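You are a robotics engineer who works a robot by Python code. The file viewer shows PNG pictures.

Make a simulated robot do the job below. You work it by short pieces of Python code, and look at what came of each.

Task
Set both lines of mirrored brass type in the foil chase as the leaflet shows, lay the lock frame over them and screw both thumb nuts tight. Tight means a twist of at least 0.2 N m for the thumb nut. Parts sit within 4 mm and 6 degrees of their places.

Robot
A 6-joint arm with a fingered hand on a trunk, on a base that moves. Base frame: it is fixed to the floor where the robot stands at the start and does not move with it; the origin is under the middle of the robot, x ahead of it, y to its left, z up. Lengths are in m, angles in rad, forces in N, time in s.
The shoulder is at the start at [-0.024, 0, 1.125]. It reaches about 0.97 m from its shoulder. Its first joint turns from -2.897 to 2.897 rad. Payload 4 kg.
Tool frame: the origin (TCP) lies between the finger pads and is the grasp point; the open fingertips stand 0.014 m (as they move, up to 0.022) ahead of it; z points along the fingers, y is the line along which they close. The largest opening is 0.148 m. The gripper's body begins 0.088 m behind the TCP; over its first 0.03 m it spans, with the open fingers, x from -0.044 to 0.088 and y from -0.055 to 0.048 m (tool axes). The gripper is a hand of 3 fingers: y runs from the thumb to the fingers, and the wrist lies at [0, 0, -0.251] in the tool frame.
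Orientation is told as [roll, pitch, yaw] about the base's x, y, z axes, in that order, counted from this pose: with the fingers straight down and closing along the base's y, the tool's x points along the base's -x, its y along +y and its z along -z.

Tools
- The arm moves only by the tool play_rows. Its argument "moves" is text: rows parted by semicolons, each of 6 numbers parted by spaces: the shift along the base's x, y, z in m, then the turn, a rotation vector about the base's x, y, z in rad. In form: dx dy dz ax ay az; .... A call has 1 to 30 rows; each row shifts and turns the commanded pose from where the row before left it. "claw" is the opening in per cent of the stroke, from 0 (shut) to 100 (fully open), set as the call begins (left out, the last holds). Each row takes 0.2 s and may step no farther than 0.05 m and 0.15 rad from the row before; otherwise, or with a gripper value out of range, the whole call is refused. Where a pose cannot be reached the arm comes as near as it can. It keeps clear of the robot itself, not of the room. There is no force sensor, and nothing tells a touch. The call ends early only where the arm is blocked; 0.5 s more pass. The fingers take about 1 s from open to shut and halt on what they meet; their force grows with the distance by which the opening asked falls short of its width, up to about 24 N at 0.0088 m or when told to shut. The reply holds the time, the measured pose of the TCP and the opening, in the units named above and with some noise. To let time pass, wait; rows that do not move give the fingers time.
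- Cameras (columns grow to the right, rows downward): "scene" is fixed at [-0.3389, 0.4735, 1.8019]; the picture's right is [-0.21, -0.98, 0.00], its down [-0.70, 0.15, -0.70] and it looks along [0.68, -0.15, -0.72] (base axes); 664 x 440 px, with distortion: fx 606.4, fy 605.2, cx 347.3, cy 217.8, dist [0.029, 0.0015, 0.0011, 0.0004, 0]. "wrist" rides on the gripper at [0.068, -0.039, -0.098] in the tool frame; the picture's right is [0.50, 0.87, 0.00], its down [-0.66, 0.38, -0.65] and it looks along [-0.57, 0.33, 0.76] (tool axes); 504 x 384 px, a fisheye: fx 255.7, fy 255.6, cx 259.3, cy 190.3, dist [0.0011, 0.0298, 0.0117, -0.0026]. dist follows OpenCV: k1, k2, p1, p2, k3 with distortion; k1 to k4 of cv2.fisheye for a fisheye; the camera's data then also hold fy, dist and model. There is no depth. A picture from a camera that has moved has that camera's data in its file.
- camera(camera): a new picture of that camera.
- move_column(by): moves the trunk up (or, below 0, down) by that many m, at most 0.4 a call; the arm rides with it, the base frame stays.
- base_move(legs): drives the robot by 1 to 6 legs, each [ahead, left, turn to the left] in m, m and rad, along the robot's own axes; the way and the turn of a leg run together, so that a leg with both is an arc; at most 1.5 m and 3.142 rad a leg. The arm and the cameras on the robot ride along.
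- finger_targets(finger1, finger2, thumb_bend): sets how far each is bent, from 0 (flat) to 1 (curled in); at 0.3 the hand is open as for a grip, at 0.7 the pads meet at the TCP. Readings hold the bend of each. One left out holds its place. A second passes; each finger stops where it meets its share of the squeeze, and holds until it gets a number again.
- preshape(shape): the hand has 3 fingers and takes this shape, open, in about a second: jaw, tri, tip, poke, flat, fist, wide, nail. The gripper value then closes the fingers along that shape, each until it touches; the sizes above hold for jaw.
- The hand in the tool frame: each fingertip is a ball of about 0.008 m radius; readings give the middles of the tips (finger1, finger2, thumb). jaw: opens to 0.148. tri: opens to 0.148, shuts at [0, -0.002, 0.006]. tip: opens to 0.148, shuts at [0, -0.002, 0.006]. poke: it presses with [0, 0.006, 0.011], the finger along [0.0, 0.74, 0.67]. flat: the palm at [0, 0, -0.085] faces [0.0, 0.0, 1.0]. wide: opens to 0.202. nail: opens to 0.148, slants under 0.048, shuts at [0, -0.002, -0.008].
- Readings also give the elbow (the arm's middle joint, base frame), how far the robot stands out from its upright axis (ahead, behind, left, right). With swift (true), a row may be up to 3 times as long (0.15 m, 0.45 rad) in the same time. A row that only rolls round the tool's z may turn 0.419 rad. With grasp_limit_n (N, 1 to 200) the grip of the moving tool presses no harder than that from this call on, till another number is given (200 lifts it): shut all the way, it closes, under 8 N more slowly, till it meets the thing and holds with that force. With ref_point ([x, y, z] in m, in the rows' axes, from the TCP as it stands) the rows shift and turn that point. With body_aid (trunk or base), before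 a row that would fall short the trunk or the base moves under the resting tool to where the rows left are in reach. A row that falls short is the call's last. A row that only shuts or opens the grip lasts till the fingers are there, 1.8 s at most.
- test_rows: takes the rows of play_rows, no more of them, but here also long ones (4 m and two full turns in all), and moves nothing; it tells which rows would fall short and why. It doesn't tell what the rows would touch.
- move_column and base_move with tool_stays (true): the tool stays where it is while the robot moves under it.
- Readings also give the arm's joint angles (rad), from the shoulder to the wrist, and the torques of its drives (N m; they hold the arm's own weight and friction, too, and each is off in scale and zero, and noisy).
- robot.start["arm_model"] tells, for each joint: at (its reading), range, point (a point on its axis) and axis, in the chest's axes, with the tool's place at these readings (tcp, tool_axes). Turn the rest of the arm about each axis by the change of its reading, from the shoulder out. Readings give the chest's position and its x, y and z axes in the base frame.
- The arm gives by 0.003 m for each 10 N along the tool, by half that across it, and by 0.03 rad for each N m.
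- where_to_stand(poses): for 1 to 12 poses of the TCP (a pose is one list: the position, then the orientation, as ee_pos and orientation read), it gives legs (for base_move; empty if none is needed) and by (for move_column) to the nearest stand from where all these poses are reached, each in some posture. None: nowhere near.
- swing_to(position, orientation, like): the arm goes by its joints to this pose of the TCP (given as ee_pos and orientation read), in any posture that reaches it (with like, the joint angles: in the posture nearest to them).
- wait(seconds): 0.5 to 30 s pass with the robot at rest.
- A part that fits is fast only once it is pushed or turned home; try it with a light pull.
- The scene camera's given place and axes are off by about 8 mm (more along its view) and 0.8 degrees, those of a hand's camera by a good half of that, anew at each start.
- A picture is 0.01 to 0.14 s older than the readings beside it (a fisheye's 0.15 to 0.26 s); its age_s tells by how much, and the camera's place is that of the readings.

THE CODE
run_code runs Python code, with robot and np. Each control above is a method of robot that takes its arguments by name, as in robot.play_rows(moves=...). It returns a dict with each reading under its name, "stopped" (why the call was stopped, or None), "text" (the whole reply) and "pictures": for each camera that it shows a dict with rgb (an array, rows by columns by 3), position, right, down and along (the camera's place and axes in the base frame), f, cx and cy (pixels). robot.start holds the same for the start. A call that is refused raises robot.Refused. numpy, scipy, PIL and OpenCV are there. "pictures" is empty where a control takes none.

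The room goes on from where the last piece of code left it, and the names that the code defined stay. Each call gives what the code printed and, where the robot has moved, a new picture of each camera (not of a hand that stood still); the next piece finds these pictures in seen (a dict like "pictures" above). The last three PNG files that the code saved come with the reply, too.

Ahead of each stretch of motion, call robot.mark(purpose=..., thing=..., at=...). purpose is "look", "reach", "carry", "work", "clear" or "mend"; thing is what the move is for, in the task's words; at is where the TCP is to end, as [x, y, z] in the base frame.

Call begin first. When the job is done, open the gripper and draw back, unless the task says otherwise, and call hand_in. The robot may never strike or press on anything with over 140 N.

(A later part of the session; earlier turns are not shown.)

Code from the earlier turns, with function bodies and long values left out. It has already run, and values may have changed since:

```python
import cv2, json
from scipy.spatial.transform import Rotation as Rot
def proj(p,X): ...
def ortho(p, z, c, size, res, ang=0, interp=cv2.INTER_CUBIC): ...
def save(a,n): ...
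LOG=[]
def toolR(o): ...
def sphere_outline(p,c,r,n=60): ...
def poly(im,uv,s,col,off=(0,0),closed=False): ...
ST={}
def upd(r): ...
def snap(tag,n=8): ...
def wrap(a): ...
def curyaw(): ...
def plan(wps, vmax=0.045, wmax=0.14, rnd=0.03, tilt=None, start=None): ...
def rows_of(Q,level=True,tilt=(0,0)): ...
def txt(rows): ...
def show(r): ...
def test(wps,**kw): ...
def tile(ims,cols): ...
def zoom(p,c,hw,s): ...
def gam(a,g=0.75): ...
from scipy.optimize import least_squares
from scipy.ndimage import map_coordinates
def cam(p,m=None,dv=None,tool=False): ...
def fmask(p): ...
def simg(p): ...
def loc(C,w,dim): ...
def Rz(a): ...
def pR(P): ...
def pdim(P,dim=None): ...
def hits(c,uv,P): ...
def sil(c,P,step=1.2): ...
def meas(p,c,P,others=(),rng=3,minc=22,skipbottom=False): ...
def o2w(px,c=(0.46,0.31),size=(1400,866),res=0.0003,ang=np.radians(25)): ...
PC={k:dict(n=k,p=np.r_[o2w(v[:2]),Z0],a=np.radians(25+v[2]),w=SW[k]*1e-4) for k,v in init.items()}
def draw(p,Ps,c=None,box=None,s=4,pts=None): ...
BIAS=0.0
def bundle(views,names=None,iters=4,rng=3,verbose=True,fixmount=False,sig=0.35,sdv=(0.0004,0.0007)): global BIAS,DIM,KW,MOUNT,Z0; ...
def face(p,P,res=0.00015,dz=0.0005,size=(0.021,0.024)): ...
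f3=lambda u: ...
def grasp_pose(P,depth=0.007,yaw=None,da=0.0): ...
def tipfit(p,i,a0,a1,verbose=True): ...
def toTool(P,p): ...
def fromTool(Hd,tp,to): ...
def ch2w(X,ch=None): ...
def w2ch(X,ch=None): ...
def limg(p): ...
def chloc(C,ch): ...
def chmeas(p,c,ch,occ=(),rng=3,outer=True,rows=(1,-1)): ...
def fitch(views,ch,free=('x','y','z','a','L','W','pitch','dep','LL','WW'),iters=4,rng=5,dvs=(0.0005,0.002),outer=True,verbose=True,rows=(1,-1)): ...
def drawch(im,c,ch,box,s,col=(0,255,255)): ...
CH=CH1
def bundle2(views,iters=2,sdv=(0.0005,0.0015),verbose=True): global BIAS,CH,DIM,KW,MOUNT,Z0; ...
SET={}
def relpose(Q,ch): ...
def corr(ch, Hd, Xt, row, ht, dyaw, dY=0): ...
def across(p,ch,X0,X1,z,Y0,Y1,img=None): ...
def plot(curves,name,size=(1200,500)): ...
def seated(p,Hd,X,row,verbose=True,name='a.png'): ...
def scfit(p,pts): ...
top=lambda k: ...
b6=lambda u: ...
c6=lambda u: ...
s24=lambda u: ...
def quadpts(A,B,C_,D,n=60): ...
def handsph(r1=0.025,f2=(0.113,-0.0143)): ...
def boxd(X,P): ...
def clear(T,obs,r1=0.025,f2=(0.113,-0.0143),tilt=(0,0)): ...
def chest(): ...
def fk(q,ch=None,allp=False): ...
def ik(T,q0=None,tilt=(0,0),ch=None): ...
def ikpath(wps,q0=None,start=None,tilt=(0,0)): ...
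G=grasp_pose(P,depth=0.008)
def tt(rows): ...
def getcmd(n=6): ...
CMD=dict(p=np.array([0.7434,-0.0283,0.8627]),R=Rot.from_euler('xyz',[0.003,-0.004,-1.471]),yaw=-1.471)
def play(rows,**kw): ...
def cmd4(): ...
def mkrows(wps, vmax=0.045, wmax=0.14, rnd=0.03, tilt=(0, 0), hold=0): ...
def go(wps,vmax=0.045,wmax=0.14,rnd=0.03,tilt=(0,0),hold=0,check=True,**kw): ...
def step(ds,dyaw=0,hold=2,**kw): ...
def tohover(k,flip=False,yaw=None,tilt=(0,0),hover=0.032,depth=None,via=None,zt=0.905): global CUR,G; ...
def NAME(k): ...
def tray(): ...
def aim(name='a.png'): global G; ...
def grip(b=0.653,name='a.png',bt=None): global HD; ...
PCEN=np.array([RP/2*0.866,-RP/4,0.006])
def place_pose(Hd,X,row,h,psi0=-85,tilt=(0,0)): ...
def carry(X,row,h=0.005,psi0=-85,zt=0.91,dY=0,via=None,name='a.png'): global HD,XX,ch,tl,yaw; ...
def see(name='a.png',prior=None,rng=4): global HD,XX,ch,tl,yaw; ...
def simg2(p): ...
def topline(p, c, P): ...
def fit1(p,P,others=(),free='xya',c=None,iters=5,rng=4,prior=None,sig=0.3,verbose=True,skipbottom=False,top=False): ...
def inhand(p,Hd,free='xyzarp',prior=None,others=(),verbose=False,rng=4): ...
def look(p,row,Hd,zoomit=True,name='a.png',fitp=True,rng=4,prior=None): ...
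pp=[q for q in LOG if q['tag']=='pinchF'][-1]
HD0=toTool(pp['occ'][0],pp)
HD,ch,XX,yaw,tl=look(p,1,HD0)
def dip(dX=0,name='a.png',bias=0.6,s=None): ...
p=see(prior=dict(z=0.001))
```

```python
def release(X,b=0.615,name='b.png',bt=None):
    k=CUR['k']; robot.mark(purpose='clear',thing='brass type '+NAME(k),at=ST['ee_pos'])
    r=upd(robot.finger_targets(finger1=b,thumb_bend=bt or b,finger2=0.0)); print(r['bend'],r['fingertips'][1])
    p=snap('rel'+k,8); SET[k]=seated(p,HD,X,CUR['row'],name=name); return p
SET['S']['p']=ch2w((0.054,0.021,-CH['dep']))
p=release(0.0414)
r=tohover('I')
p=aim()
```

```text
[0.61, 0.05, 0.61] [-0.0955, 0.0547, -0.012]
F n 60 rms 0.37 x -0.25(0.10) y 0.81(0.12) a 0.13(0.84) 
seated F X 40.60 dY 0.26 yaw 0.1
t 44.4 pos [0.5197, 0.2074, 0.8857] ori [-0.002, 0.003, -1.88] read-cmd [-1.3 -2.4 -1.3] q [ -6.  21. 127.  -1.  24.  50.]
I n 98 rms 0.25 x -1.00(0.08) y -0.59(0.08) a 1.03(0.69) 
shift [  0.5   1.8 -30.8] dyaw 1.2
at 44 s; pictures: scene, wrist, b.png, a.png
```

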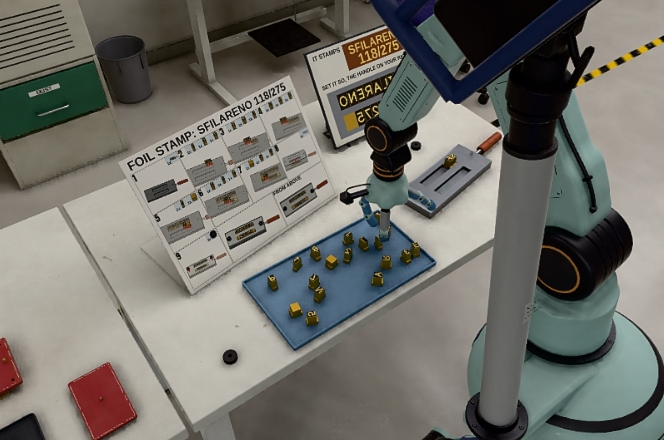

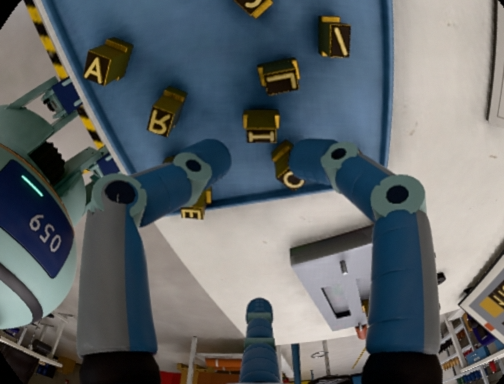

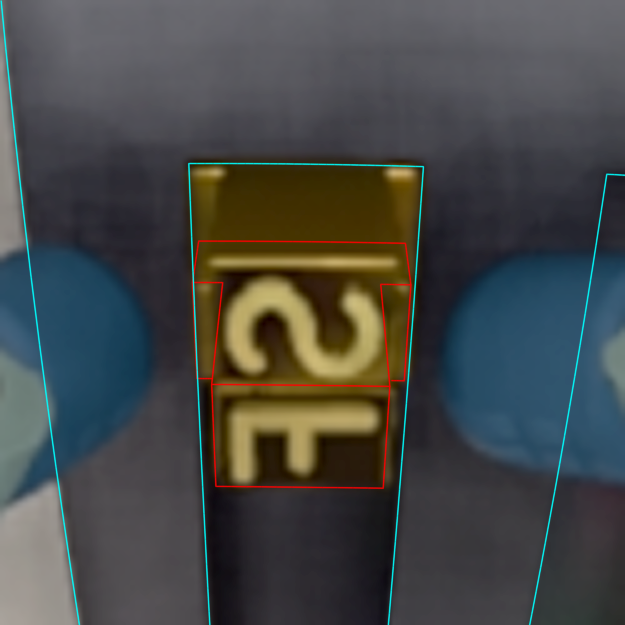

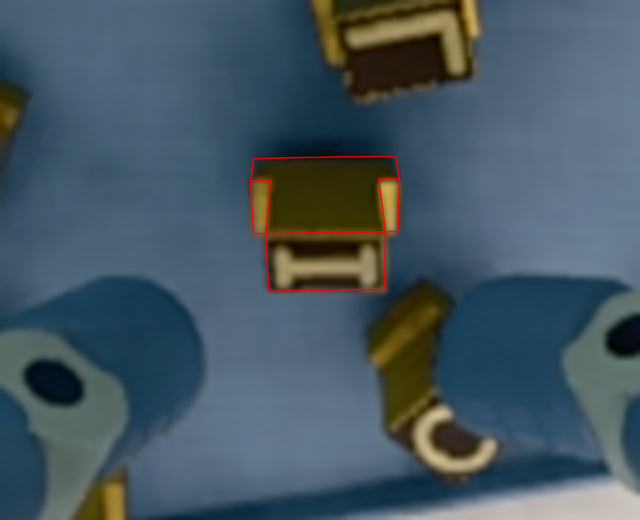

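```python
SET['S']['p']=ch2w((0.0535,0.021,-CH['dep']))
p=grip()
```

```text
t 45.5 pos [0.5199, 0.2097, 0.8556] ori [-0.002, 0.004, -1.862] read-cmd [-1.5 -2.  -0.6] q [ -6.  25. 127.  -1.  20.  49.]
[[0.015, 0.0085, 0.0058], [-0.0955, 0.0547, -0.012], [0.0, -0.0183, 0.0052]] [0.65, 0.05, 0.65] 0.0153
I n 70 rms 0.18 x -0.21(0.10) y 0.29(0.06) a -0.59(0.59) 
in hand a,b,z [-10.9   0.2  26.1]
at 47 s; pictures: scene, wrist, a.png
```

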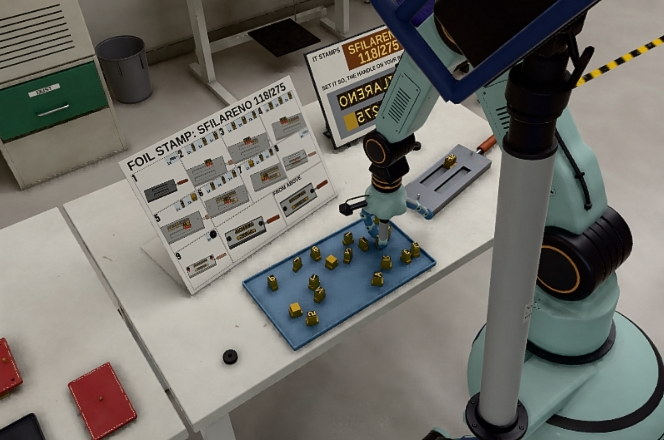

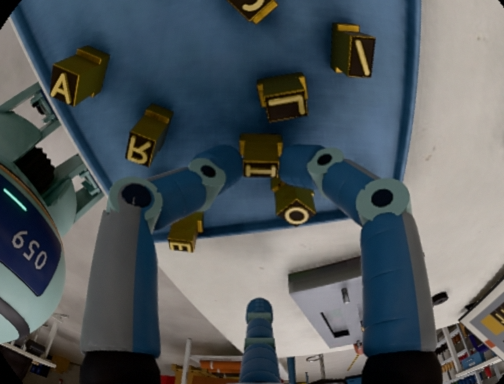

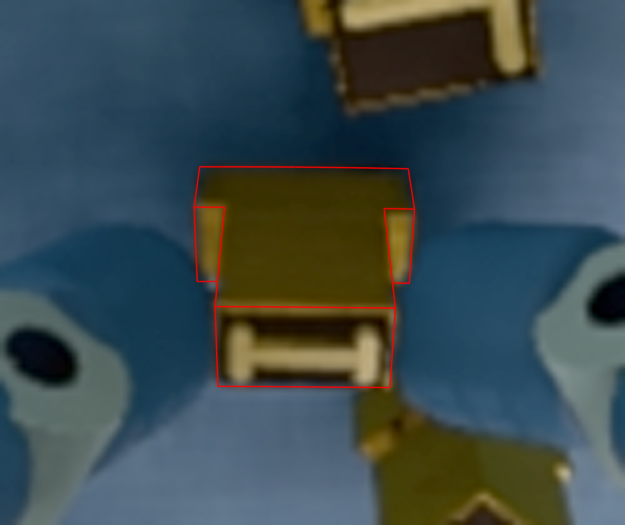

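```python
p=carry(0.0245,1,dY=0.0005)
```

```text
t 49.2 pos [0.7297, -0.006, 0.8785] ori [0.0, 0.008, -1.475] read-cmd [ 1.  -0.4 -0. ] q [ 27.  37.  95.   6.  41. -12.]
I n 42 rms 0.15 x 0.51(0.60) y 0.24(0.65) z -0.04(0.39) a 2.57(1.47) r 0.55(2.22) p 0.06(1.68) top 39 1
chase shift [-1.26  1.02 -0.18] -0.01 185 | foot X 26.49 dY -0.50 h 5.68 yaw 2.13 leanX 0.2 leanY -0.8
actual-cmd [ 0.8 -2.   0.1]
at 49 s; pictures: scene, wrist, a.png
```

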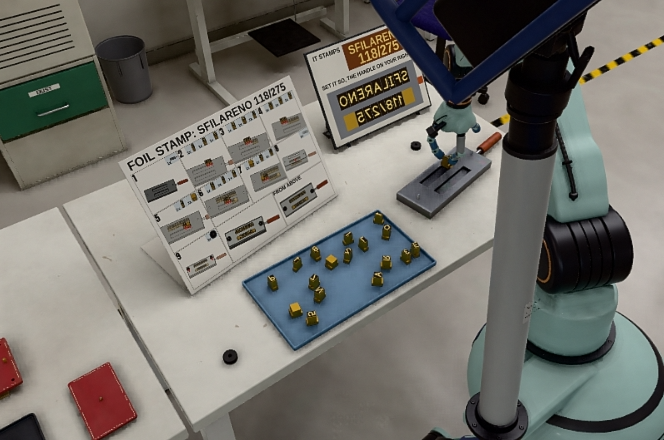

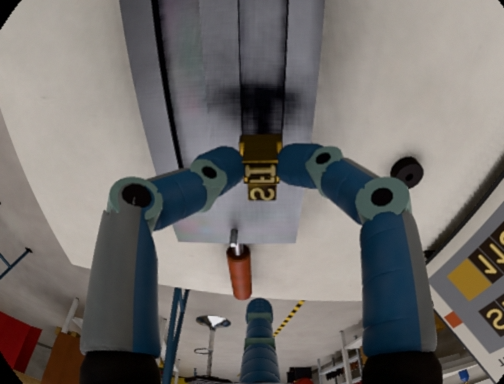

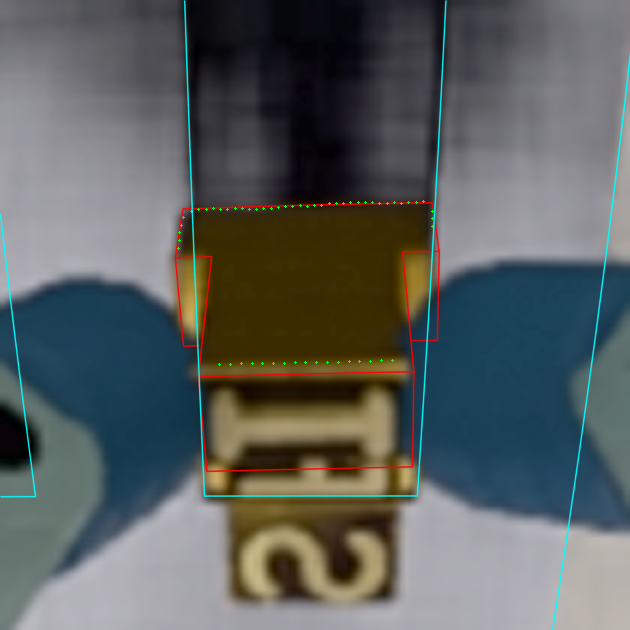

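```python
def glyph(p,c,P):
    xs=np.linspace(-1,1,15)*(P['w']/2-0.0014); ys=np.arange(-0.0095,0.00951,0.0001); Hh=pdim(P)[3]
    Gd=np.stack(np.broadcast_arrays(xs[:,None],ys[None,:],Hh),-1); uv=proj(c,Gd@pR(P).T+P['p'])
    v=map_coordinates(limg(p),[uv[...,1],uv[...,0]],order=1); out=[]
    for sg in(-1,1):
        g=-(v[:,8:]-v[:,:-8])*sg; yy=ys[4:-4]; g=g*(abs(yy-sg*0.0069)<0.0013)
        j=g.argmax(1); m=g.max(1); ok=m>0.55*m.max()
        if m.max()<22: return None
        i=np.where(ok)[0]; i=i[np.argmax(yy[j[i]]*sg+m[i]*2e-6)]; w=np.maximum(g[i]-0.6*m[i],0); y=(w@yy)/w.sum()
        out.append((xs[i],y))
    (xa,ya),(xb,yb)=out; L=np.array([(xa+xb)/2,(ya+yb)/2,Hh])
    return np.array([L[0],0,Hh]),proj(c,pR(P)@L+P['p']),(yb-ya)*1000
def fit1(p,P,others=(),free='xya',c=None,iters=5,rng=4,prior=None,sig=0.3,verbose=True,skipbottom=False,top=False):
    c=cam(p) if c is None else c; P=dict(P); P['p']=P['p'].copy(); P['tilt']=P.get('tilt',np.zeros(3)).copy(); P0=dict(P)
    pr=dict(x=.01,y=.01,z=.003,a=.3,r=.1,p=.1,w=.0005); pr.update(prior or {})
    def mk(v):
        d=dict(zip(free,v*np.array([pr[k] for k in free]))); Q=dict(P0)
        Q['a']=P0['a']+d.get('a',0); Q['tilt']=P0['tilt']+(d.get('r',0),d.get('p',0),0); Q['w']=P0['w']+d.get('w',0)
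        g=np.array([0,0,pdim(P0)[3]-0.006])
        Q['p']=P0['p']+pR(P0)@g+(d.get('x',0),d.get('y',0),d.get('z',0))-pR(Q)@g
        return Q
    v=np.zeros(len(free)); oth=[O for O in others if O['n']!=P['n']]
    pp=dict(p,simg=simg2(p),fm=fmask(p)) if top else p
    for it in range(iters):
        C,uv,N=meas(pp,c,P,oth,rng=rng if it<iters-2 else 2,skipbottom=skipbottom,minc=14 if top else 22)
        if len(C)<8: print('few points',P['n']); return P
        TL=topline(p,c,P) if top and it>0 else None
        GL=glyph(p,c,P) if top and it>0 and P['n'][0]!='Q' else None
        def f(v):
            Q=mk(v); e=(((proj(c,loc(C,Q['w'],pdim(Q))@pR(Q).T+Q['p'])-uv)*N).sum(1)+BIAS)/(sig*(1.4 if top else 1))
            out=np.sign(e)*np.sqrt(2*np.log1p(e*e/2))*0.5
            if TL is not None and TL[2]>6:
                e=(proj(c,loc(TL[0],Q['w'],pdim(Q))@pR(Q).T+Q['p'])-TL[1])[:,1]; e=(e-e.mean())/0.12; out=np.r_[out,np.sign(e)*np.sqrt(2*np.log1p(e*e/2))]
            if GL is not None: out=np.r_[out,(proj(c,pR(Q)@GL[0]+Q['p'])-GL[1])[0]/0.2]
            return np.r_[out,v]
        s=least_squares(f,v,x_scale=0.05); v=s.x; P=mk(v)
    sd=np.sqrt(np.diag(np.linalg.inv(s.jac.T@s.jac)))*np.array([pr[k] for k in free]); P['pts']=uv if TL is None else np.vstack([uv,TL[1]]); p['pts']=P['pts']
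    if verbose: print(P['n'],'n',len(C),'rms %.2f'%(np.std(s.fun[:len(C)])*2*sig),' '.join('%s %.2f(%.2f)'%((k,a*1e3,b*1e3) if k in 'xyzw' else (k,np.degrees(a),np.degrees(b))) for k,a,b in zip(free,v*np.array([pr[k] for k in free]),sd)),('top %.0f %d'%TL[2:]) if TL is not None else '',('glyph %.1f'%GL[2]) if GL is not None else '')
    return P
def pinchHD(k):
    pp=[q for q in LOG if q['tag']=='pinch'+k][-1]; return toTool(pp['occ'][0],pp)
HD,ch,XX,yaw,tl=look(p,1,pinchHD('I'),zoomit=False)
```

```text
I n 43 rms 0.15 x 0.53(0.60) y -0.11(0.08) z -0.06(0.39) a 3.24(0.42) r 1.66(0.48) p 0.10(1.68) top 38 1 glyph 14.1
chase shift [-1.26  1.02 -0.18] -0.01 185 | foot X 26.49 dY -0.43 h 5.67 yaw 2.80 leanX 0.2 leanY -1.9
at 49 s; pictures: none, as the robot has not moved
```

```python
p=dip()
```

```text
t 50.8 asked [ 0.    0.23 -9.37] dyaw -2.8 tips [0.0159, 0.007, 0.0057] [0.0002, -0.0166, 0.0064] tau -19.8 -4.64
I n 46 rms 0.17 x -0.61(0.70) y 0.19(0.08) z 0.58(0.85) a 1.78(0.42) r 1.21(0.44) p -0.15(1.68) top 36 1 glyph 14.1
chase shift [-0.98  0.11 -1.89] -0.06 183 | foot X 24.75 dY 0.15 h -1.63 yaw 2.23 leanX -0.1 leanY -2.9
actual-cmd [-0.  -1.1  1.6]
at 51 s; pictures: scene, wrist, a.png
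```

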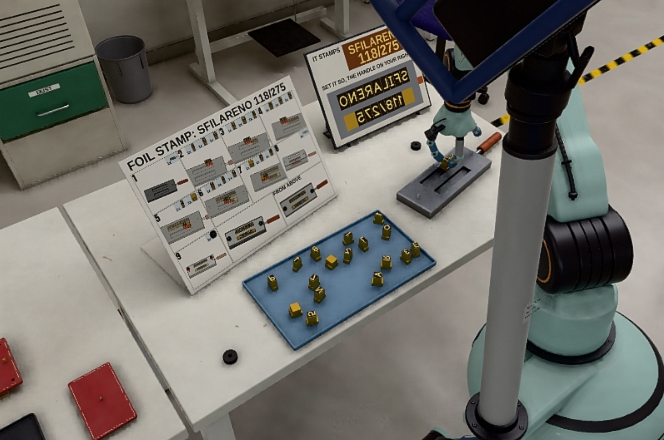

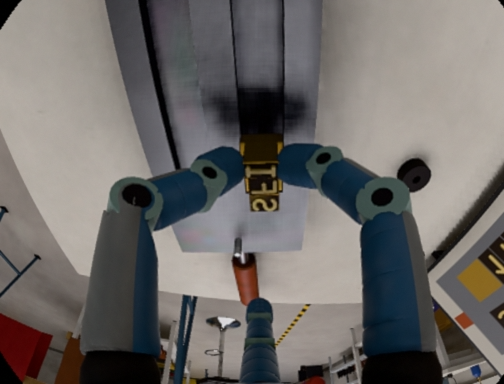

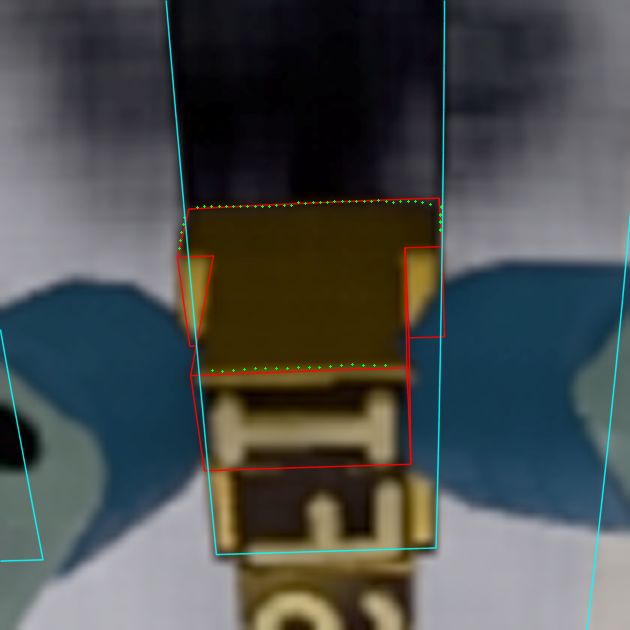

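```python
def seat(Xt,name='a.png',over=0.7,dY=None,hh=None):
    dX=Xt*1000-XX[0]*1000+over; dz=-8.9-(XX[2]*1000 if hh is None else hh)
    if dY is None:
        c=w2ch(CMD['p']); top=(XX[1]-CUR['row']*CH['pitch']/2+tl[1]*0.022)*1000; dY=-0.5*top
    if dX>3: ds=[(0.15*dX,dY/2,0.42*dz),(0.3*dX,dY/2,0.42*dz),(0.35*dX,0,0.08*dz),(0.2*dX,0,0.08*dz)]
    else: ds=[(0,dY/2,0.4*dz),(0.4*dX,dY/2,0.4*dz),(0.6*dX,0,0.2*dz)]
    step(ds,hold=1)
    p=snap('seat'+CUR['k'],8); Q=fromTool(HD,p['tp'],p['to']); p['occ']=[Q]+list(SET.values()); p['present']=[]
    c2=fitch([p],CH,free=('x','y','z','a'),dvs=None,rng=5,verbose=False); X,y_,t_=relpose(Q,c2); p['ch']=c2
    print('if unmoved in the hand: X %.2f dY %.2f h %.2f'%(X[0]*1e3,(X[1]-CUR['row']*CH['pitch']/2)*1e3,X[2]*1e3))
    if name: box=(210,100,315,225); im=draw(p,[Q],box=box,s=5); save(drawch(im,cam(p),c2,box,5),name)
    return p
p=seat(0.0301,hh=-2.0)
```

```text
t 51.9 asked [ 6.05  0.49 -6.9 ] tips [0.0159, 0.007, 0.0057] [0.0002, -0.0166, 0.0064] tau -19.29 -4.74
if unmoved in the hand: X 30.43 dY 1.47 h -9.89
at 52 s; pictures: scene, wrist, a.png
```

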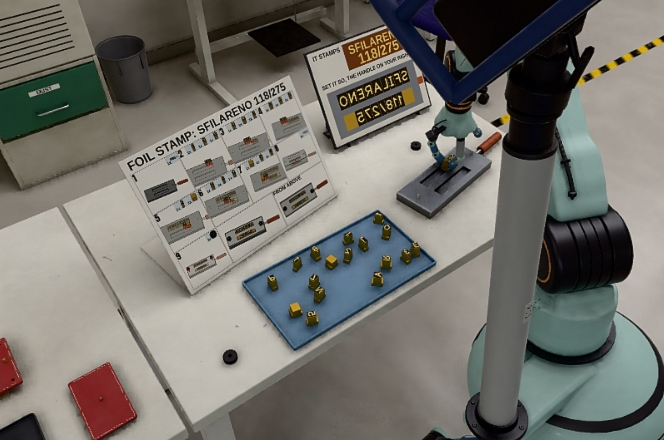

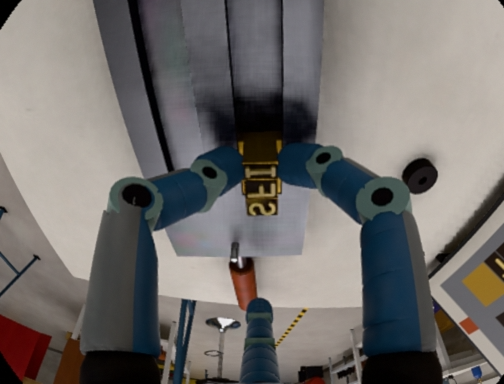

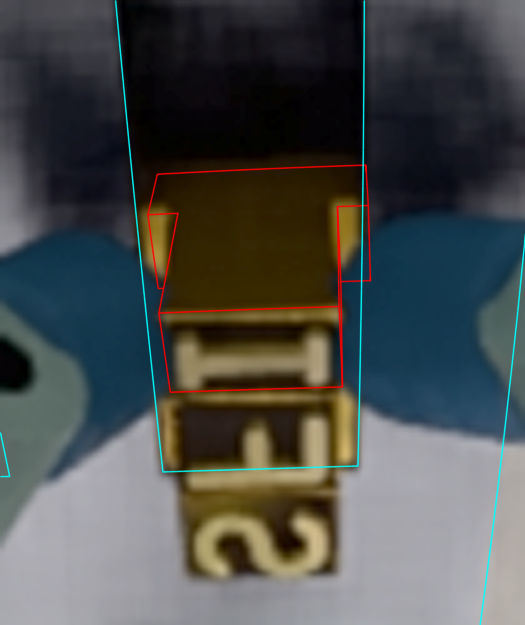

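```python
F2=(0.110,-0.012)
def pathclear(wps,r1=0.025,obs=None,rnd=0.018,skip=()):
    Q=plan(wps,0.015,0.05,rnd,start=cmd4()); obs=[O for O in tray()+list(SET.values()) if O['n'] not in skip]
    best=min((clear(T,[O for O in obs if np.linalg.norm(O['p'][:2]-T[:2])<0.16],r1,F2)[0]+(i,) for i,T in enumerate(Q)))
    return best
def tohover(k,flip=False,yaw=None,tilt=(0,0),hover=0.032,depth=None,via=None,zt=0.905,r1=0.025):
    global G,CUR
    P=dict(PC[k],a=PC[k]['a']+np.pi*flip); depth=depth or (0.008 if k[0]!='Q' else 0.0045)
    G=grasp_pose(P,depth=depth)
    if yaw is not None: G[3]=np.radians(yaw)+wrap(G[3]-np.radians(yaw))
    c=cmd4(); up=c.copy(); up[2]=zt; H_=G+(0,0,hover,0); H2=H_.copy(); H2[2]=max(zt,H_[2]+0.001); wps=[up]+(via or [])+[H2,H_]
    pc=pathclear(wps,r1,skip=(CUR['k'],)); print('path',pc,'grasp',clear(G,[O for O in tray() if O['n']!=k],r1,F2))
    assert pc[0]>1.0
    CUR=dict(k=k,flip=flip,depth=depth,tilt=tilt)
    robot.mark(purpose='reach',thing='brass type '+NAME(k),at=G[:3].round(4).tolist())
    return go(wps,rnd=0.018,hold=2,tilt=tilt)
p=release(0.0295)
r=tohover('L')
p=aim()
```

```text
[0.61, 0.05, 0.61] [-0.0955, 0.0547, -0.012]
I n 26 rms 0.24 x -0.69(1.11) y 1.41(1.53) a 0.18(1.03)  
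seated I X 27.95 dY 0.26 yaw 0.2
path (5.3, 'F', 0, 0) grasp [(1.4, '/', 0), (18.4, '7', 1)]
t 58.5 pos [0.5164, 0.2612, 0.8874] ori [-0.004, 0.0, 1.462] read-cmd [-0.8 -2.4  0.4] q [ -12.   23.  122.   -4.   27. -133.]
L n 107 rms 0.17 x 0.27(0.06) y -0.56(0.06) a 2.01(0.53)  
shift [  0.8   1.8 -32.4] dyaw 2.3
at 58 s; pictures: scene, wrist, b.png, a.png
```

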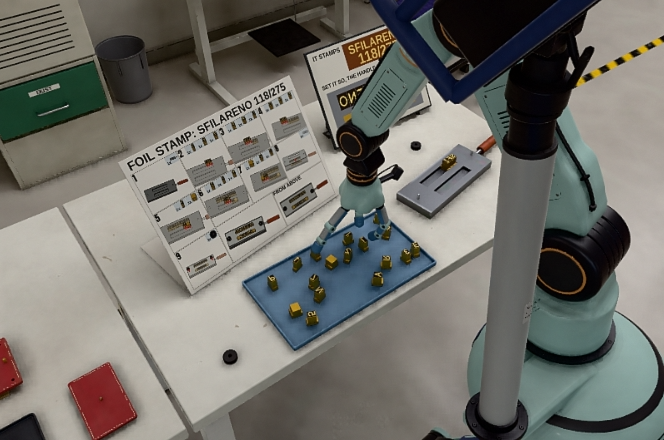

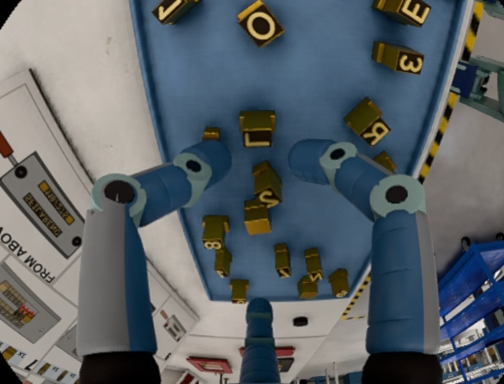

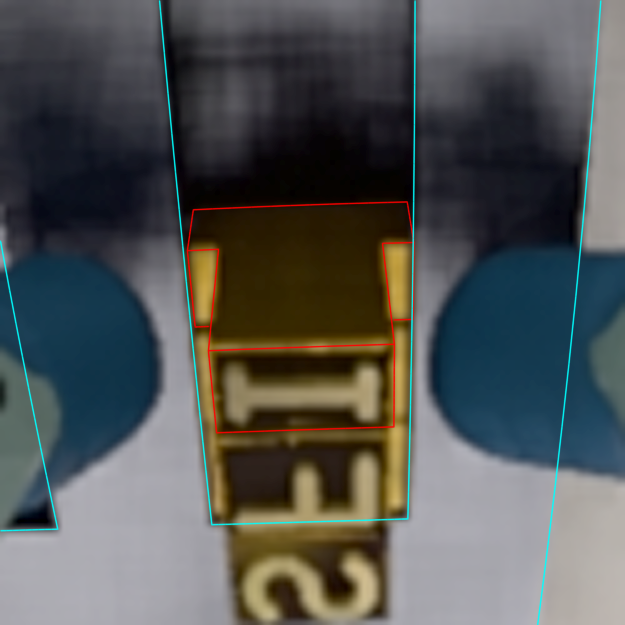

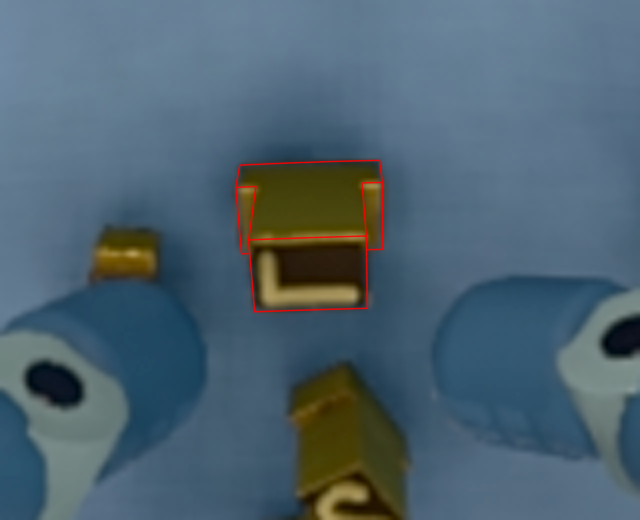

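```python
SET['I']['p']=ch2w((0.0283,0.021,-CH['dep']))
r=upd(robot.finger_targets(finger1=0.625,thumb_bend=0.625)); print(r['fingertips'])
p=aim(name=None)
p=grip()
```

```text
[[0.0203, 0.0119, 0.0044], [-0.0955, 0.0547, -0.012], [-0.0003, -0.0235, 0.0057]]
L n 106 rms 0.19 x 0.00(0.06) y -0.31(0.06) a 0.54(0.55)  
shift [  0.6   2.3 -32.5] dyaw 0.8
t 60.4 pos [0.5175, 0.2642, 0.8535] ori [0.0, 0.002, 1.48] read-cmd [-0.4 -1.7 -0.9] q [ -12.   28.  122.   -4.   23. -133.]
[[0.0148, 0.009, 0.0071], [-0.0955, 0.0547, -0.012], [-0.0007, -0.0166, 0.0053]] [0.65, 0.05, 0.65] 0.015
L n 80 rms 0.21 x 0.20(0.08) y 1.06(0.06) a -1.68(0.50)  
in hand a,b,z [-10.8  -0.1  24.5]
at 62 s; pictures: scene, wrist, a.png
```

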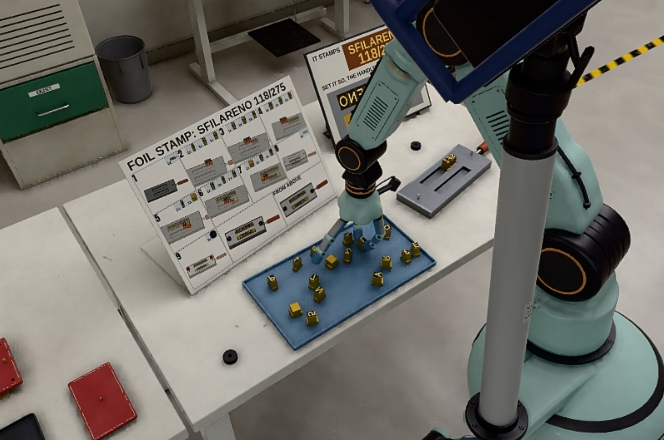

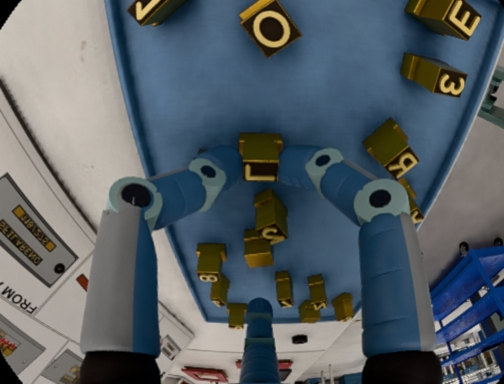

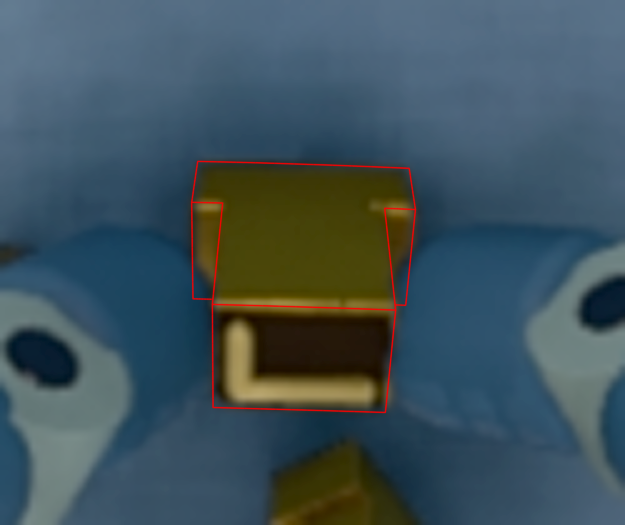

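```python
def locate(p,skip=()):
    Ps=[P for P in tray() if P['n'] not in skip]; v=np.zeros(6); sc_=np.array([.001]*3+[.0015]*3)
    for it in range(3):
        c=cam(p,dv=v*sc_); O=[]
        for P in Ps:
            d=P['p']-c['position']
            if d@c['along']/np.linalg.norm(d)<0.55 or np.linalg.norm(d)>0.3: continue
            C,uv,N=meas(p,c,P,tray()+p.get('occ',[]),rng=4 if it==0 else 2)
            if len(C)>8: O.append((loc(C,P['w'],pdim(P))@pR(P).T+P['p'],uv,N))
        if not O: return
        X,uv,N=[np.vstack(o) for o in zip(*O)]
        def f(v):
            e=(((proj(cam(p,dv=v*sc_),X)-uv)*N).sum(1)+BIAS)/0.4; return np.r_[np.sign(e)*np.sqrt(2*np.log1p(e*e/2))*0.35,v]
        v=least_squares(f,v).x
    p['dv']=v*sc_; print('view',len(O),(p['dv']*1000).round(1),'actual-cmd',((p['tp']+p['dv'][:3]-CMD['p'])*1000).round(1))
def aim(name='a.png'):
    global G
    k=CUR['k']; p=snap('hover'+k,8); p['present']=[P['n'] for P in tray()]; locate(p)
    P=fit1(p,PC[k],tray(),rng=5); CUR['P']=P; dv=p.get('dv',np.zeros(6))
    Pf=dict(P,a=P['a']+np.pi*CUR['flip']); Rn=Rot.from_rotvec(dv[3:]).as_matrix()@toolR(ST['orientation']); b=Rn@(.5,.866,0); dy=wrap(Pf['a']-np.arctan2(b[1],b[0]))
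    d=P['p']+(0,0,pdim(P)[3]-CUR['depth'])-Rz(dy)@Rn@PCEN-p['tp']-dv[:3]
    G=np.r_[CMD['p']+d,CMD['yaw']+dy]; print('shift',(d*1000).round(1),'dyaw',round(np.degrees(dy),1))
    if name: save(draw(p,[P],box=(190,80,330,190),s=4),name)
    return p
def grip(b=0.653,name='a.png',bt=None):
    global HD
    k=CUR['k']; go([G],vmax=0.02,tilt=CUR['tilt'])
    r=upd(robot.finger_targets(finger1=b,thumb_bend=bt or b)); print(r['bend'],r['width'])
    p=snap('pinch'+k,8); PC[k]['gone']=True; return held(p,name)
def held(p,name='a.png'):
    global HD
    p['present']=[P['n'] for P in tray()]; p['occ']=[CUR['P']]; locate(p)
    P=fit1(p,CUR['P'],tray(),rng=5); p['occ']=[P]; HD=toTool(P,p)
    print('in hand a,b,z',(np.array([HD['p']@(-.866,.5,0),HD['p']@(.5,.866,0),HD['p'][2]])*1000).round(1))
    if name: save(draw(p,[P],box=(205,110,320,200),s=4),name)
    return p
p=held(p,None)
OFFC=np.array([0.0008,-0.0015,0.0])
p=carry(0.0125,1,dY=0.0003)
```

```text
view 11 [ 0.4 -0.4  1.   1.1  1.1  1. ] actual-cmd [-0.1 -2.3  0.6]
L n 79 rms 0.22 x 0.29(0.08) y 1.19(0.06) a -1.58(0.52)  
in hand a,b,z [-10.2  -0.   25.5]
t 67.0 pos [0.7216, 0.0059, 0.8773] ori [0.002, 0.003, -1.445] read-cmd [-0.4 -0.8 -0.1] q [ 26.  37.  97.   6.  39. -12.]
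L n 45 rms 0.15 x 1.13(0.58) y -0.27(0.08) z -0.09(0.39) a 0.83(0.47) r -0.79(0.55) p -0.03(1.69) top 35 1 glyph 13.9
chase shift [-0.58 -0.17 -0.23] 0.07 182 | foot X 12.95 dY -0.50 h 5.06 yaw 0.60 leanX 0.1 leanY 0.5
actual-cmd [ 0.1 -1.2  0.2]
at 67 s; pictures: scene, wrist, a.png
```

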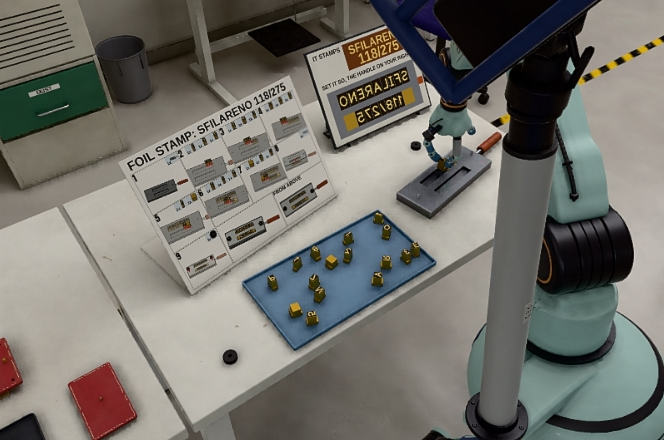

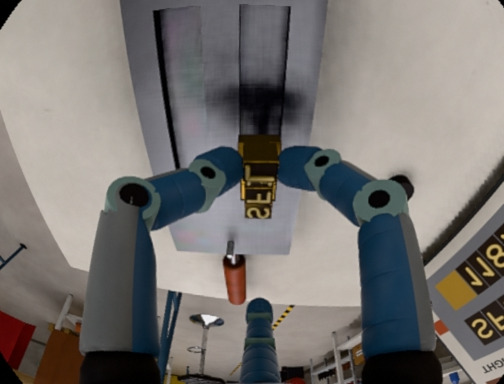

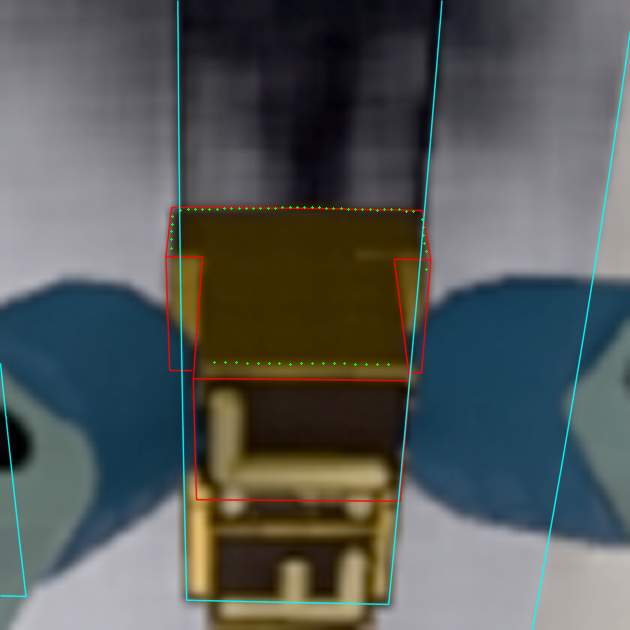

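```python
p=dip()
```

```text
t 68.6 asked [ 0.    0.7  -8.76] dyaw 0.0 tips [0.0135, 0.0087, 0.0065] [-0.0002, -0.0169, 0.0052] tau -19.88 -4.83
L n 46 rms 0.10 x -0.36(0.68) y -0.07(0.08) z 0.25(0.80) a -0.49(0.44) r -1.44(0.49) p 0.06(1.68) top 31 1 glyph 13.8
chase shift [1.32 0.05 0.74] -0.04 181 | foot X 11.86 dY 0.03 h -3.35 yaw 0.22 leanX 0.1 leanY 2.0
actual-cmd [ 0.  -0.3  0.2]
at 69 s; pictures: scene, wrist, a.png
```

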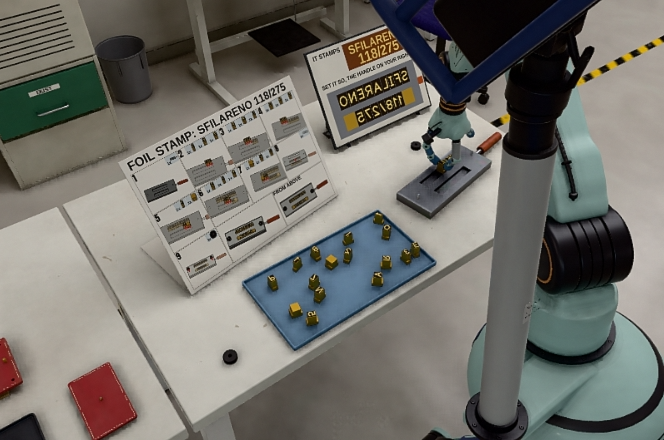

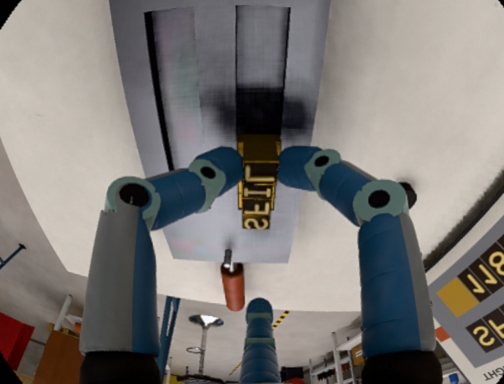

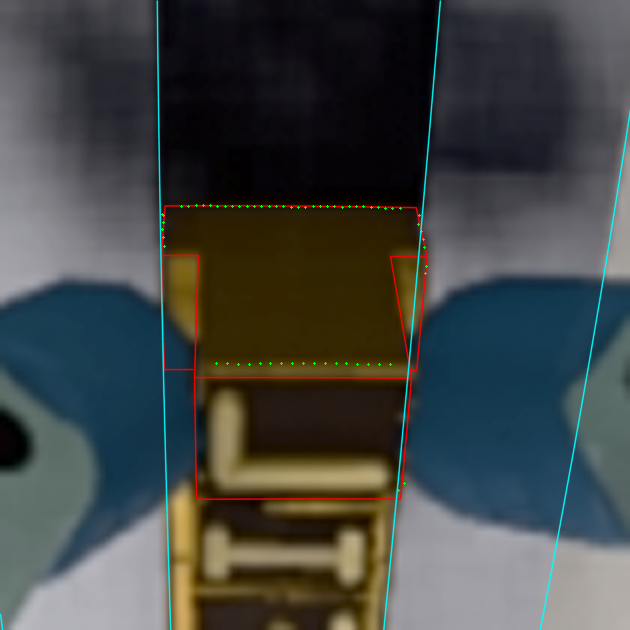

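```python
def seat(Xt,name='a.png',over=1.0,dY=None,hh=None,floor=-8.5):
    dX=Xt*1000-XX[0]*1000+over; dz=floor-(XX[2]*1000 if hh is None else hh)
    if dY is None:
        top=(XX[1]-CUR['row']*CH['pitch']/2+tl[1]*0.022)*1000; dY=-0.5*top
    if dX>3: ds=[(0.2*dX,dY/2,0.45*dz),(0.35*dX,dY/2,0.35*dz),(0.3*dX,0,0.05*dz),(0.15*dX,0,0.15*dz)]
    else: ds=[(0,dY/2,0.4*dz),(0.4*dX,dY/2,0.4*dz),(0.6*dX,0,0.2*dz)]
    step(ds,hold=1)
    p=snap('seat'+CUR['k'],8); Q=fromTool(HD,p['tp'],p['to']); p['occ']=[Q]+list(SET.values()); p['present']=[]
    c2=fitch([p],CH,free=('x','y','z','a'),dvs=None,rng=5,verbose=False); X,y_,t_=relpose(Q,c2); p['ch']=c2
    print('if unmoved in the hand: X %.2f dY %.2f h %.2f'%(X[0]*1e3,(X[1]-CUR['row']*CH['pitch']/2)*1e3,X[2]*1e3))
    if name: box=(210,100,315,235); im=draw(p,[Q],box=box,s=4); save(drawch(im,cam(p),c2,box,4),name)
    return p
p=seat(0.0195)
```

```text
t 69.6 asked [ 8.64 -0.4  -5.15] tips [0.015, 0.0087, 0.0054] [-0.0002, -0.0169, 0.0052] tau -20.78 -5.05
if unmoved in the hand: X 20.46 dY -0.20 h -8.99
at 70 s; pictures: scene, wrist, a.png
```

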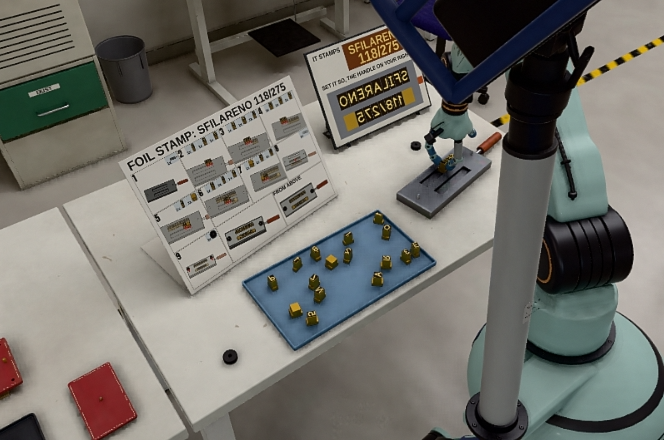

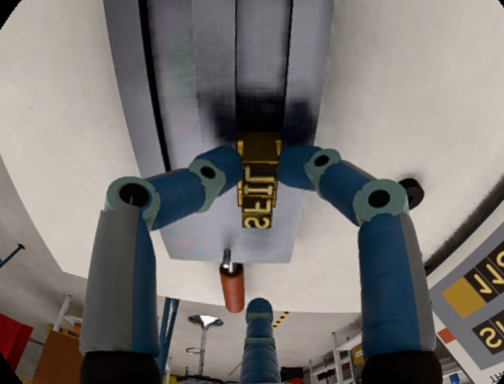

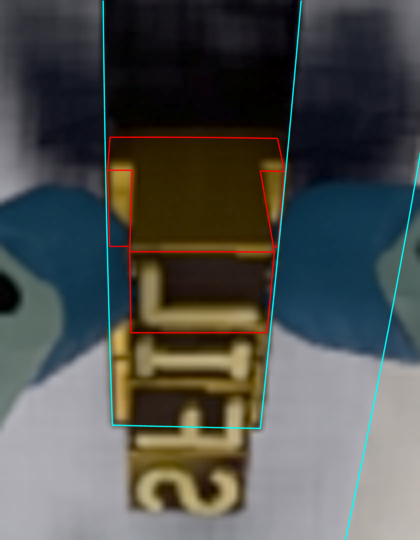

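```python
def camfix(p):
    ch=p['ch']; dR=Rz(CH['a']-ch['a']); c=cam(p); c['position']=dR@(c['position']-ch['o'])+CH['o']
    for k in('right','down','along'): c[k]=dR@c[k]
    return c
def rowview(p,row,name='b.png',z=0.0178,c=None):
    res=0.0001; c=c or camfix(p); im=gam(ortho(c,CH['o'][2]+z,ch2w((0,row*CH['pitch']/2,0)),(0.13,0.026),res,ang=CH['a'])).copy()
    for x in range(-60,61,5):
        u=int(650+x*10); cv2.line(im,(u,0),(u,16 if x%10==0 else 8),(255,255,255),1)
        if x%10==0: cv2.putText(im,str(x),(u+2,14),0,0.4,(255,255,255))
    for P in SET.values():
        X=w2ch(P['p'])
        if X[1]*row>0:
            for e in(-1,1): u=int(650+(X[0]+e*P['w']/2)*1e4); cv2.line(im,(u,222),(u,260),(255,0,0),1)
    if name: save(im,name)
    return im
def release(X,b=0.615,name='b.png',bt=None):
    k=CUR['k']; row=CUR['row']; robot.mark(purpose='clear',thing='brass type '+NAME(k),at=ST['ee_pos'])
    r=upd(robot.finger_targets(finger1=b,thumb_bend=bt or b))
    p=snap('rel'+k,8); SET[k]=dict(n=k,w=HD['w'],dH=HD['dH'],p=ch2w((X,row*CH['pitch']/2,-CH['dep'])),a=CH['a'])
    p['occ']=list(SET.values()); p['present']=[]; p['ch']=fitch([p],CH,free=('x','y','z','a'),dvs=None,rng=5,verbose=False)
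    rowview(p,row,name); return p
def setx(**kw):
    for k,x in kw.items():
        X=w2ch(SET[k]['p']); SET[k]['p']=ch2w((x/1000,X[1],X[2]))
OFFT=np.array([-0.0005,-0.0018,0.0])
def tohover(k,flip=False,yaw=None,tilt=(0,0),hover=0.032,depth=None,via=None,zt=0.905,r1=0.025):
    global G,CUR
    P=dict(PC[k],a=PC[k]['a']+np.pi*flip); depth=depth or (0.008 if k[0]!='Q' else 0.0045)
    G=grasp_pose(P,depth=depth)
    if yaw is not None: G[3]=np.radians(yaw)+wrap(G[3]-np.radians(yaw))
    c=cmd4(); up=c.copy(); up[2]=zt; H_=G+(0,0,hover,0); H_[:3]-=OFFT; H2=H_.copy(); H2[2]=max(zt,H_[2]+0.001); wps=[up]+(via or [])+[H2,H_]
    pc=pathclear(wps,r1,skip=(CUR['k'],)); print('path',pc,'grasp',clear(G,[O for O in tray() if O['n']!=k],r1,F2))
    assert pc[0]>0.5
    CUR=dict(k=k,flip=flip,depth=depth,tilt=tilt)
    robot.mark(purpose='reach',thing='brass type '+NAME(k),at=G[:3].round(4).tolist())
    return go(wps,rnd=0.018,hold=2,tilt=tilt)
p=release(0.0192)
r=tohover('A')
p=aim()
```

```text
path (5.3, 'I', 0, 0) grasp [(5.4, 'O', 1), (32.0, 'R', 0)]
t 73.6 pos [0.4318, 0.246, 0.8858] ori [0.002, 0.002, -0.849] read-cmd [ 0.3  0.7 -1.2] q [-19.  17. 136.  -7.  19.   9.]
view 12 [ 1.  -1.4 -0.2 -1.7 -0.4  2.2] actual-cmd [ 1.2 -0.7 -1.4]
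A n 115 rms 0.24 x 0.02(0.06) y 0.22(0.06) a 0.65(0.55)  
shift [ -1.7  -0.8 -30.6] dyaw 1.1
at 74 s; pictures: scene, wrist, b.png, a.png
```

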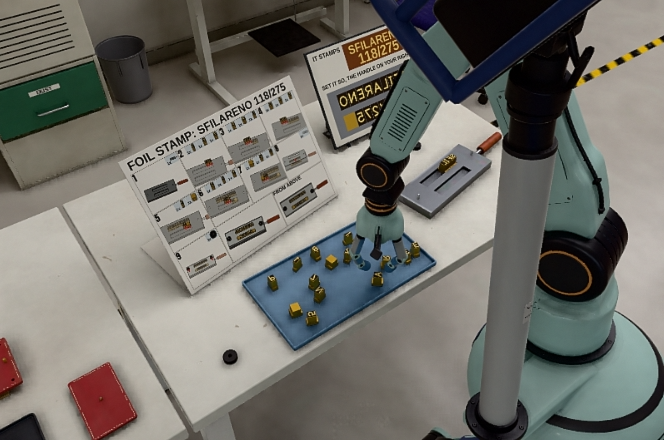

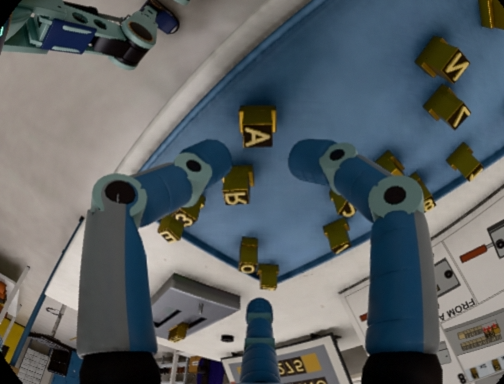

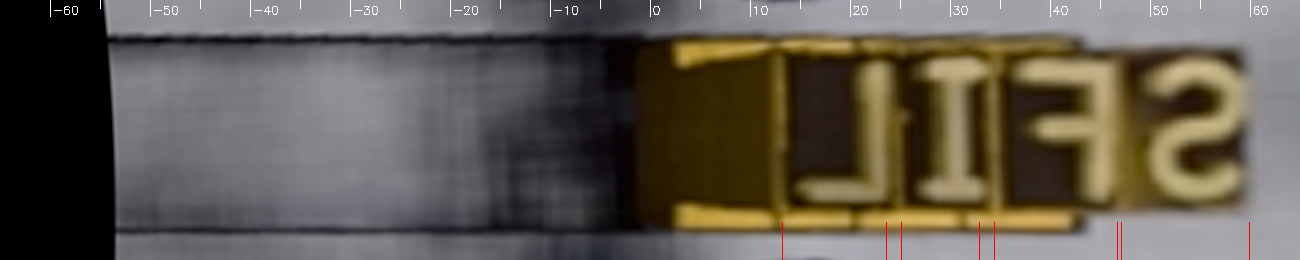

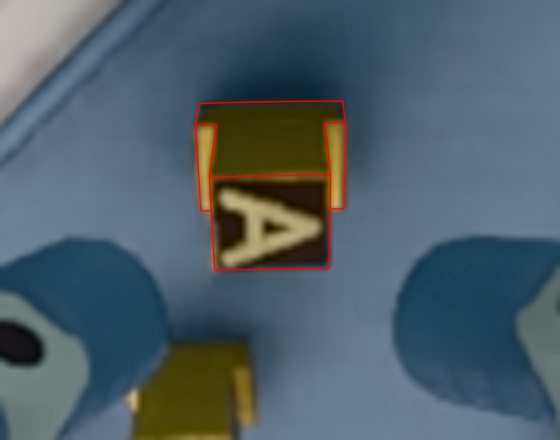

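```python
setx(S=53.7,F=40.8,I=29.7,L=18.6)
p=grip(name='b.png')
assert abs(HD['p']@(.5,.866,0))<0.0015 and abs(HD['p']@(-.866,.5,0)+0.0102)<0.003
OFFC=np.array([0.0004,-0.0016,0.0])
p=carry(0.0,1,dY=0.0003)
```

```text
t 74.6 pos [0.4295, 0.2438, 0.8563] ori [-0.001, 0.003, -0.823] read-cmd [-0.3 -0.8 -0.1] q [-19.  22. 137.  -9.  14.  10.]
[0.65, 0.05, 0.65] 0.0151
view 10 [ 1.  -0.3  0.5 -1.5 -0.7 -0.4] actual-cmd [ 0.6 -1.2  0.5]
A n 87 rms 0.23 x 0.33(0.06) y -0.72(0.07) a -1.96(0.45)  
in hand a,b,z [-10.1   0.1  27.4]
t 78.8 pos [0.716, 0.0168, 0.8798] ori [0.0, -0.001, -1.436] read-cmd [ 1.  -0.2  0.5] q [ 25.  36.  99.   5.  39. -11.]
A n 58 rms 0.22 x 0.02(0.38) y 0.76(0.07) z -0.06(0.37) a 4.68(0.39) r -0.02(0.43) p -0.41(0.93) top 31 1 glyph 13.9
chase shift [ 0.31  0.72 -0.41] -0.05 168 | foot X -0.95 dY 1.65 h 5.84 yaw 4.70 leanX -0.6 leanY -0.0
actual-cmd [ 0.2 -0.3  0.9]
at 79 s; pictures: scene, wrist, b.png, a.png
```

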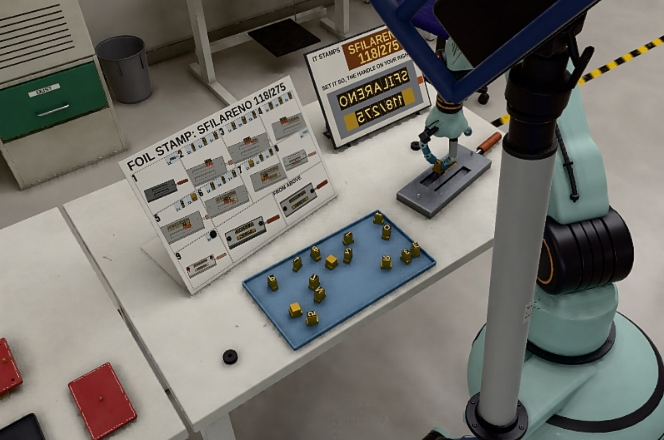

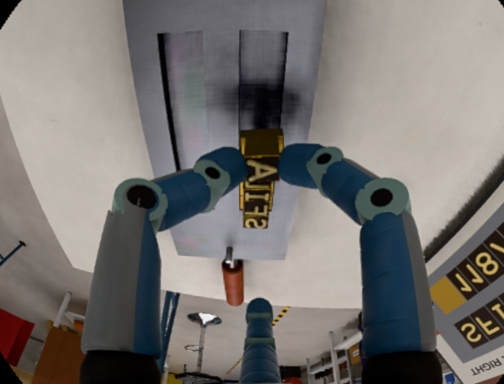

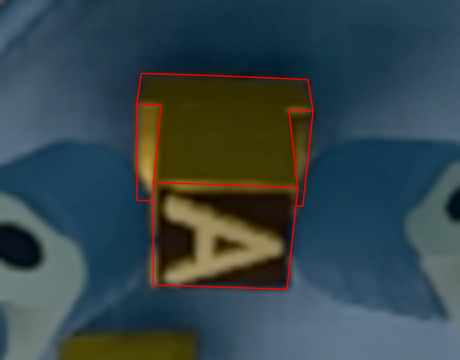

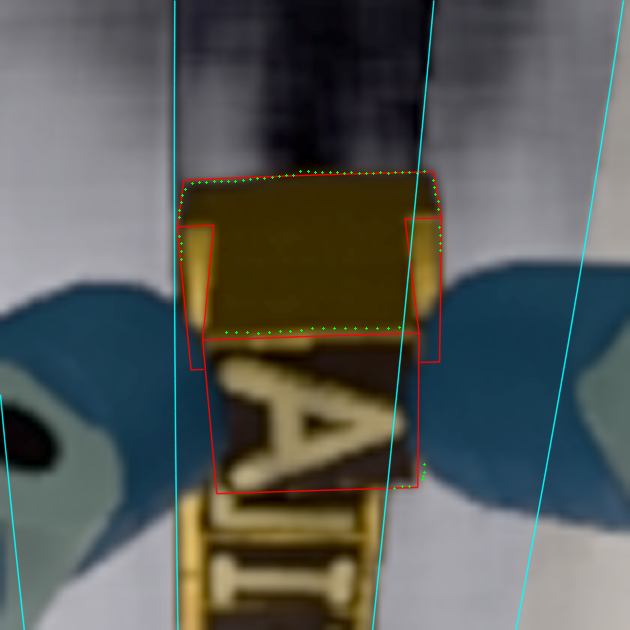

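```python
p=dip(s=-1)
```

```text
t 80.3 asked [ 0.   -1.85 -9.54] dyaw -4.7 tips [0.0157, 0.0088, 0.0059] [-0.0004, -0.0162, 0.0065] tau -19.61 -5.18
A n 52 rms 0.15 x -0.16(0.66) y 0.08(0.08) z 0.11(0.78) a 1.04(0.42) r 1.76(0.45) p 0.02(1.67) top 40 1 glyph 13.8
chase shift [-0.09  0.54 -1.01] 0.07 175 | foot X -1.01 dY 0.10 h -3.49 yaw 1.15 leanX -0.5 leanY -2.1
actual-cmd [-0.2 -0.7  0.9]
at 80 s; pictures: scene, wrist, a.png
```

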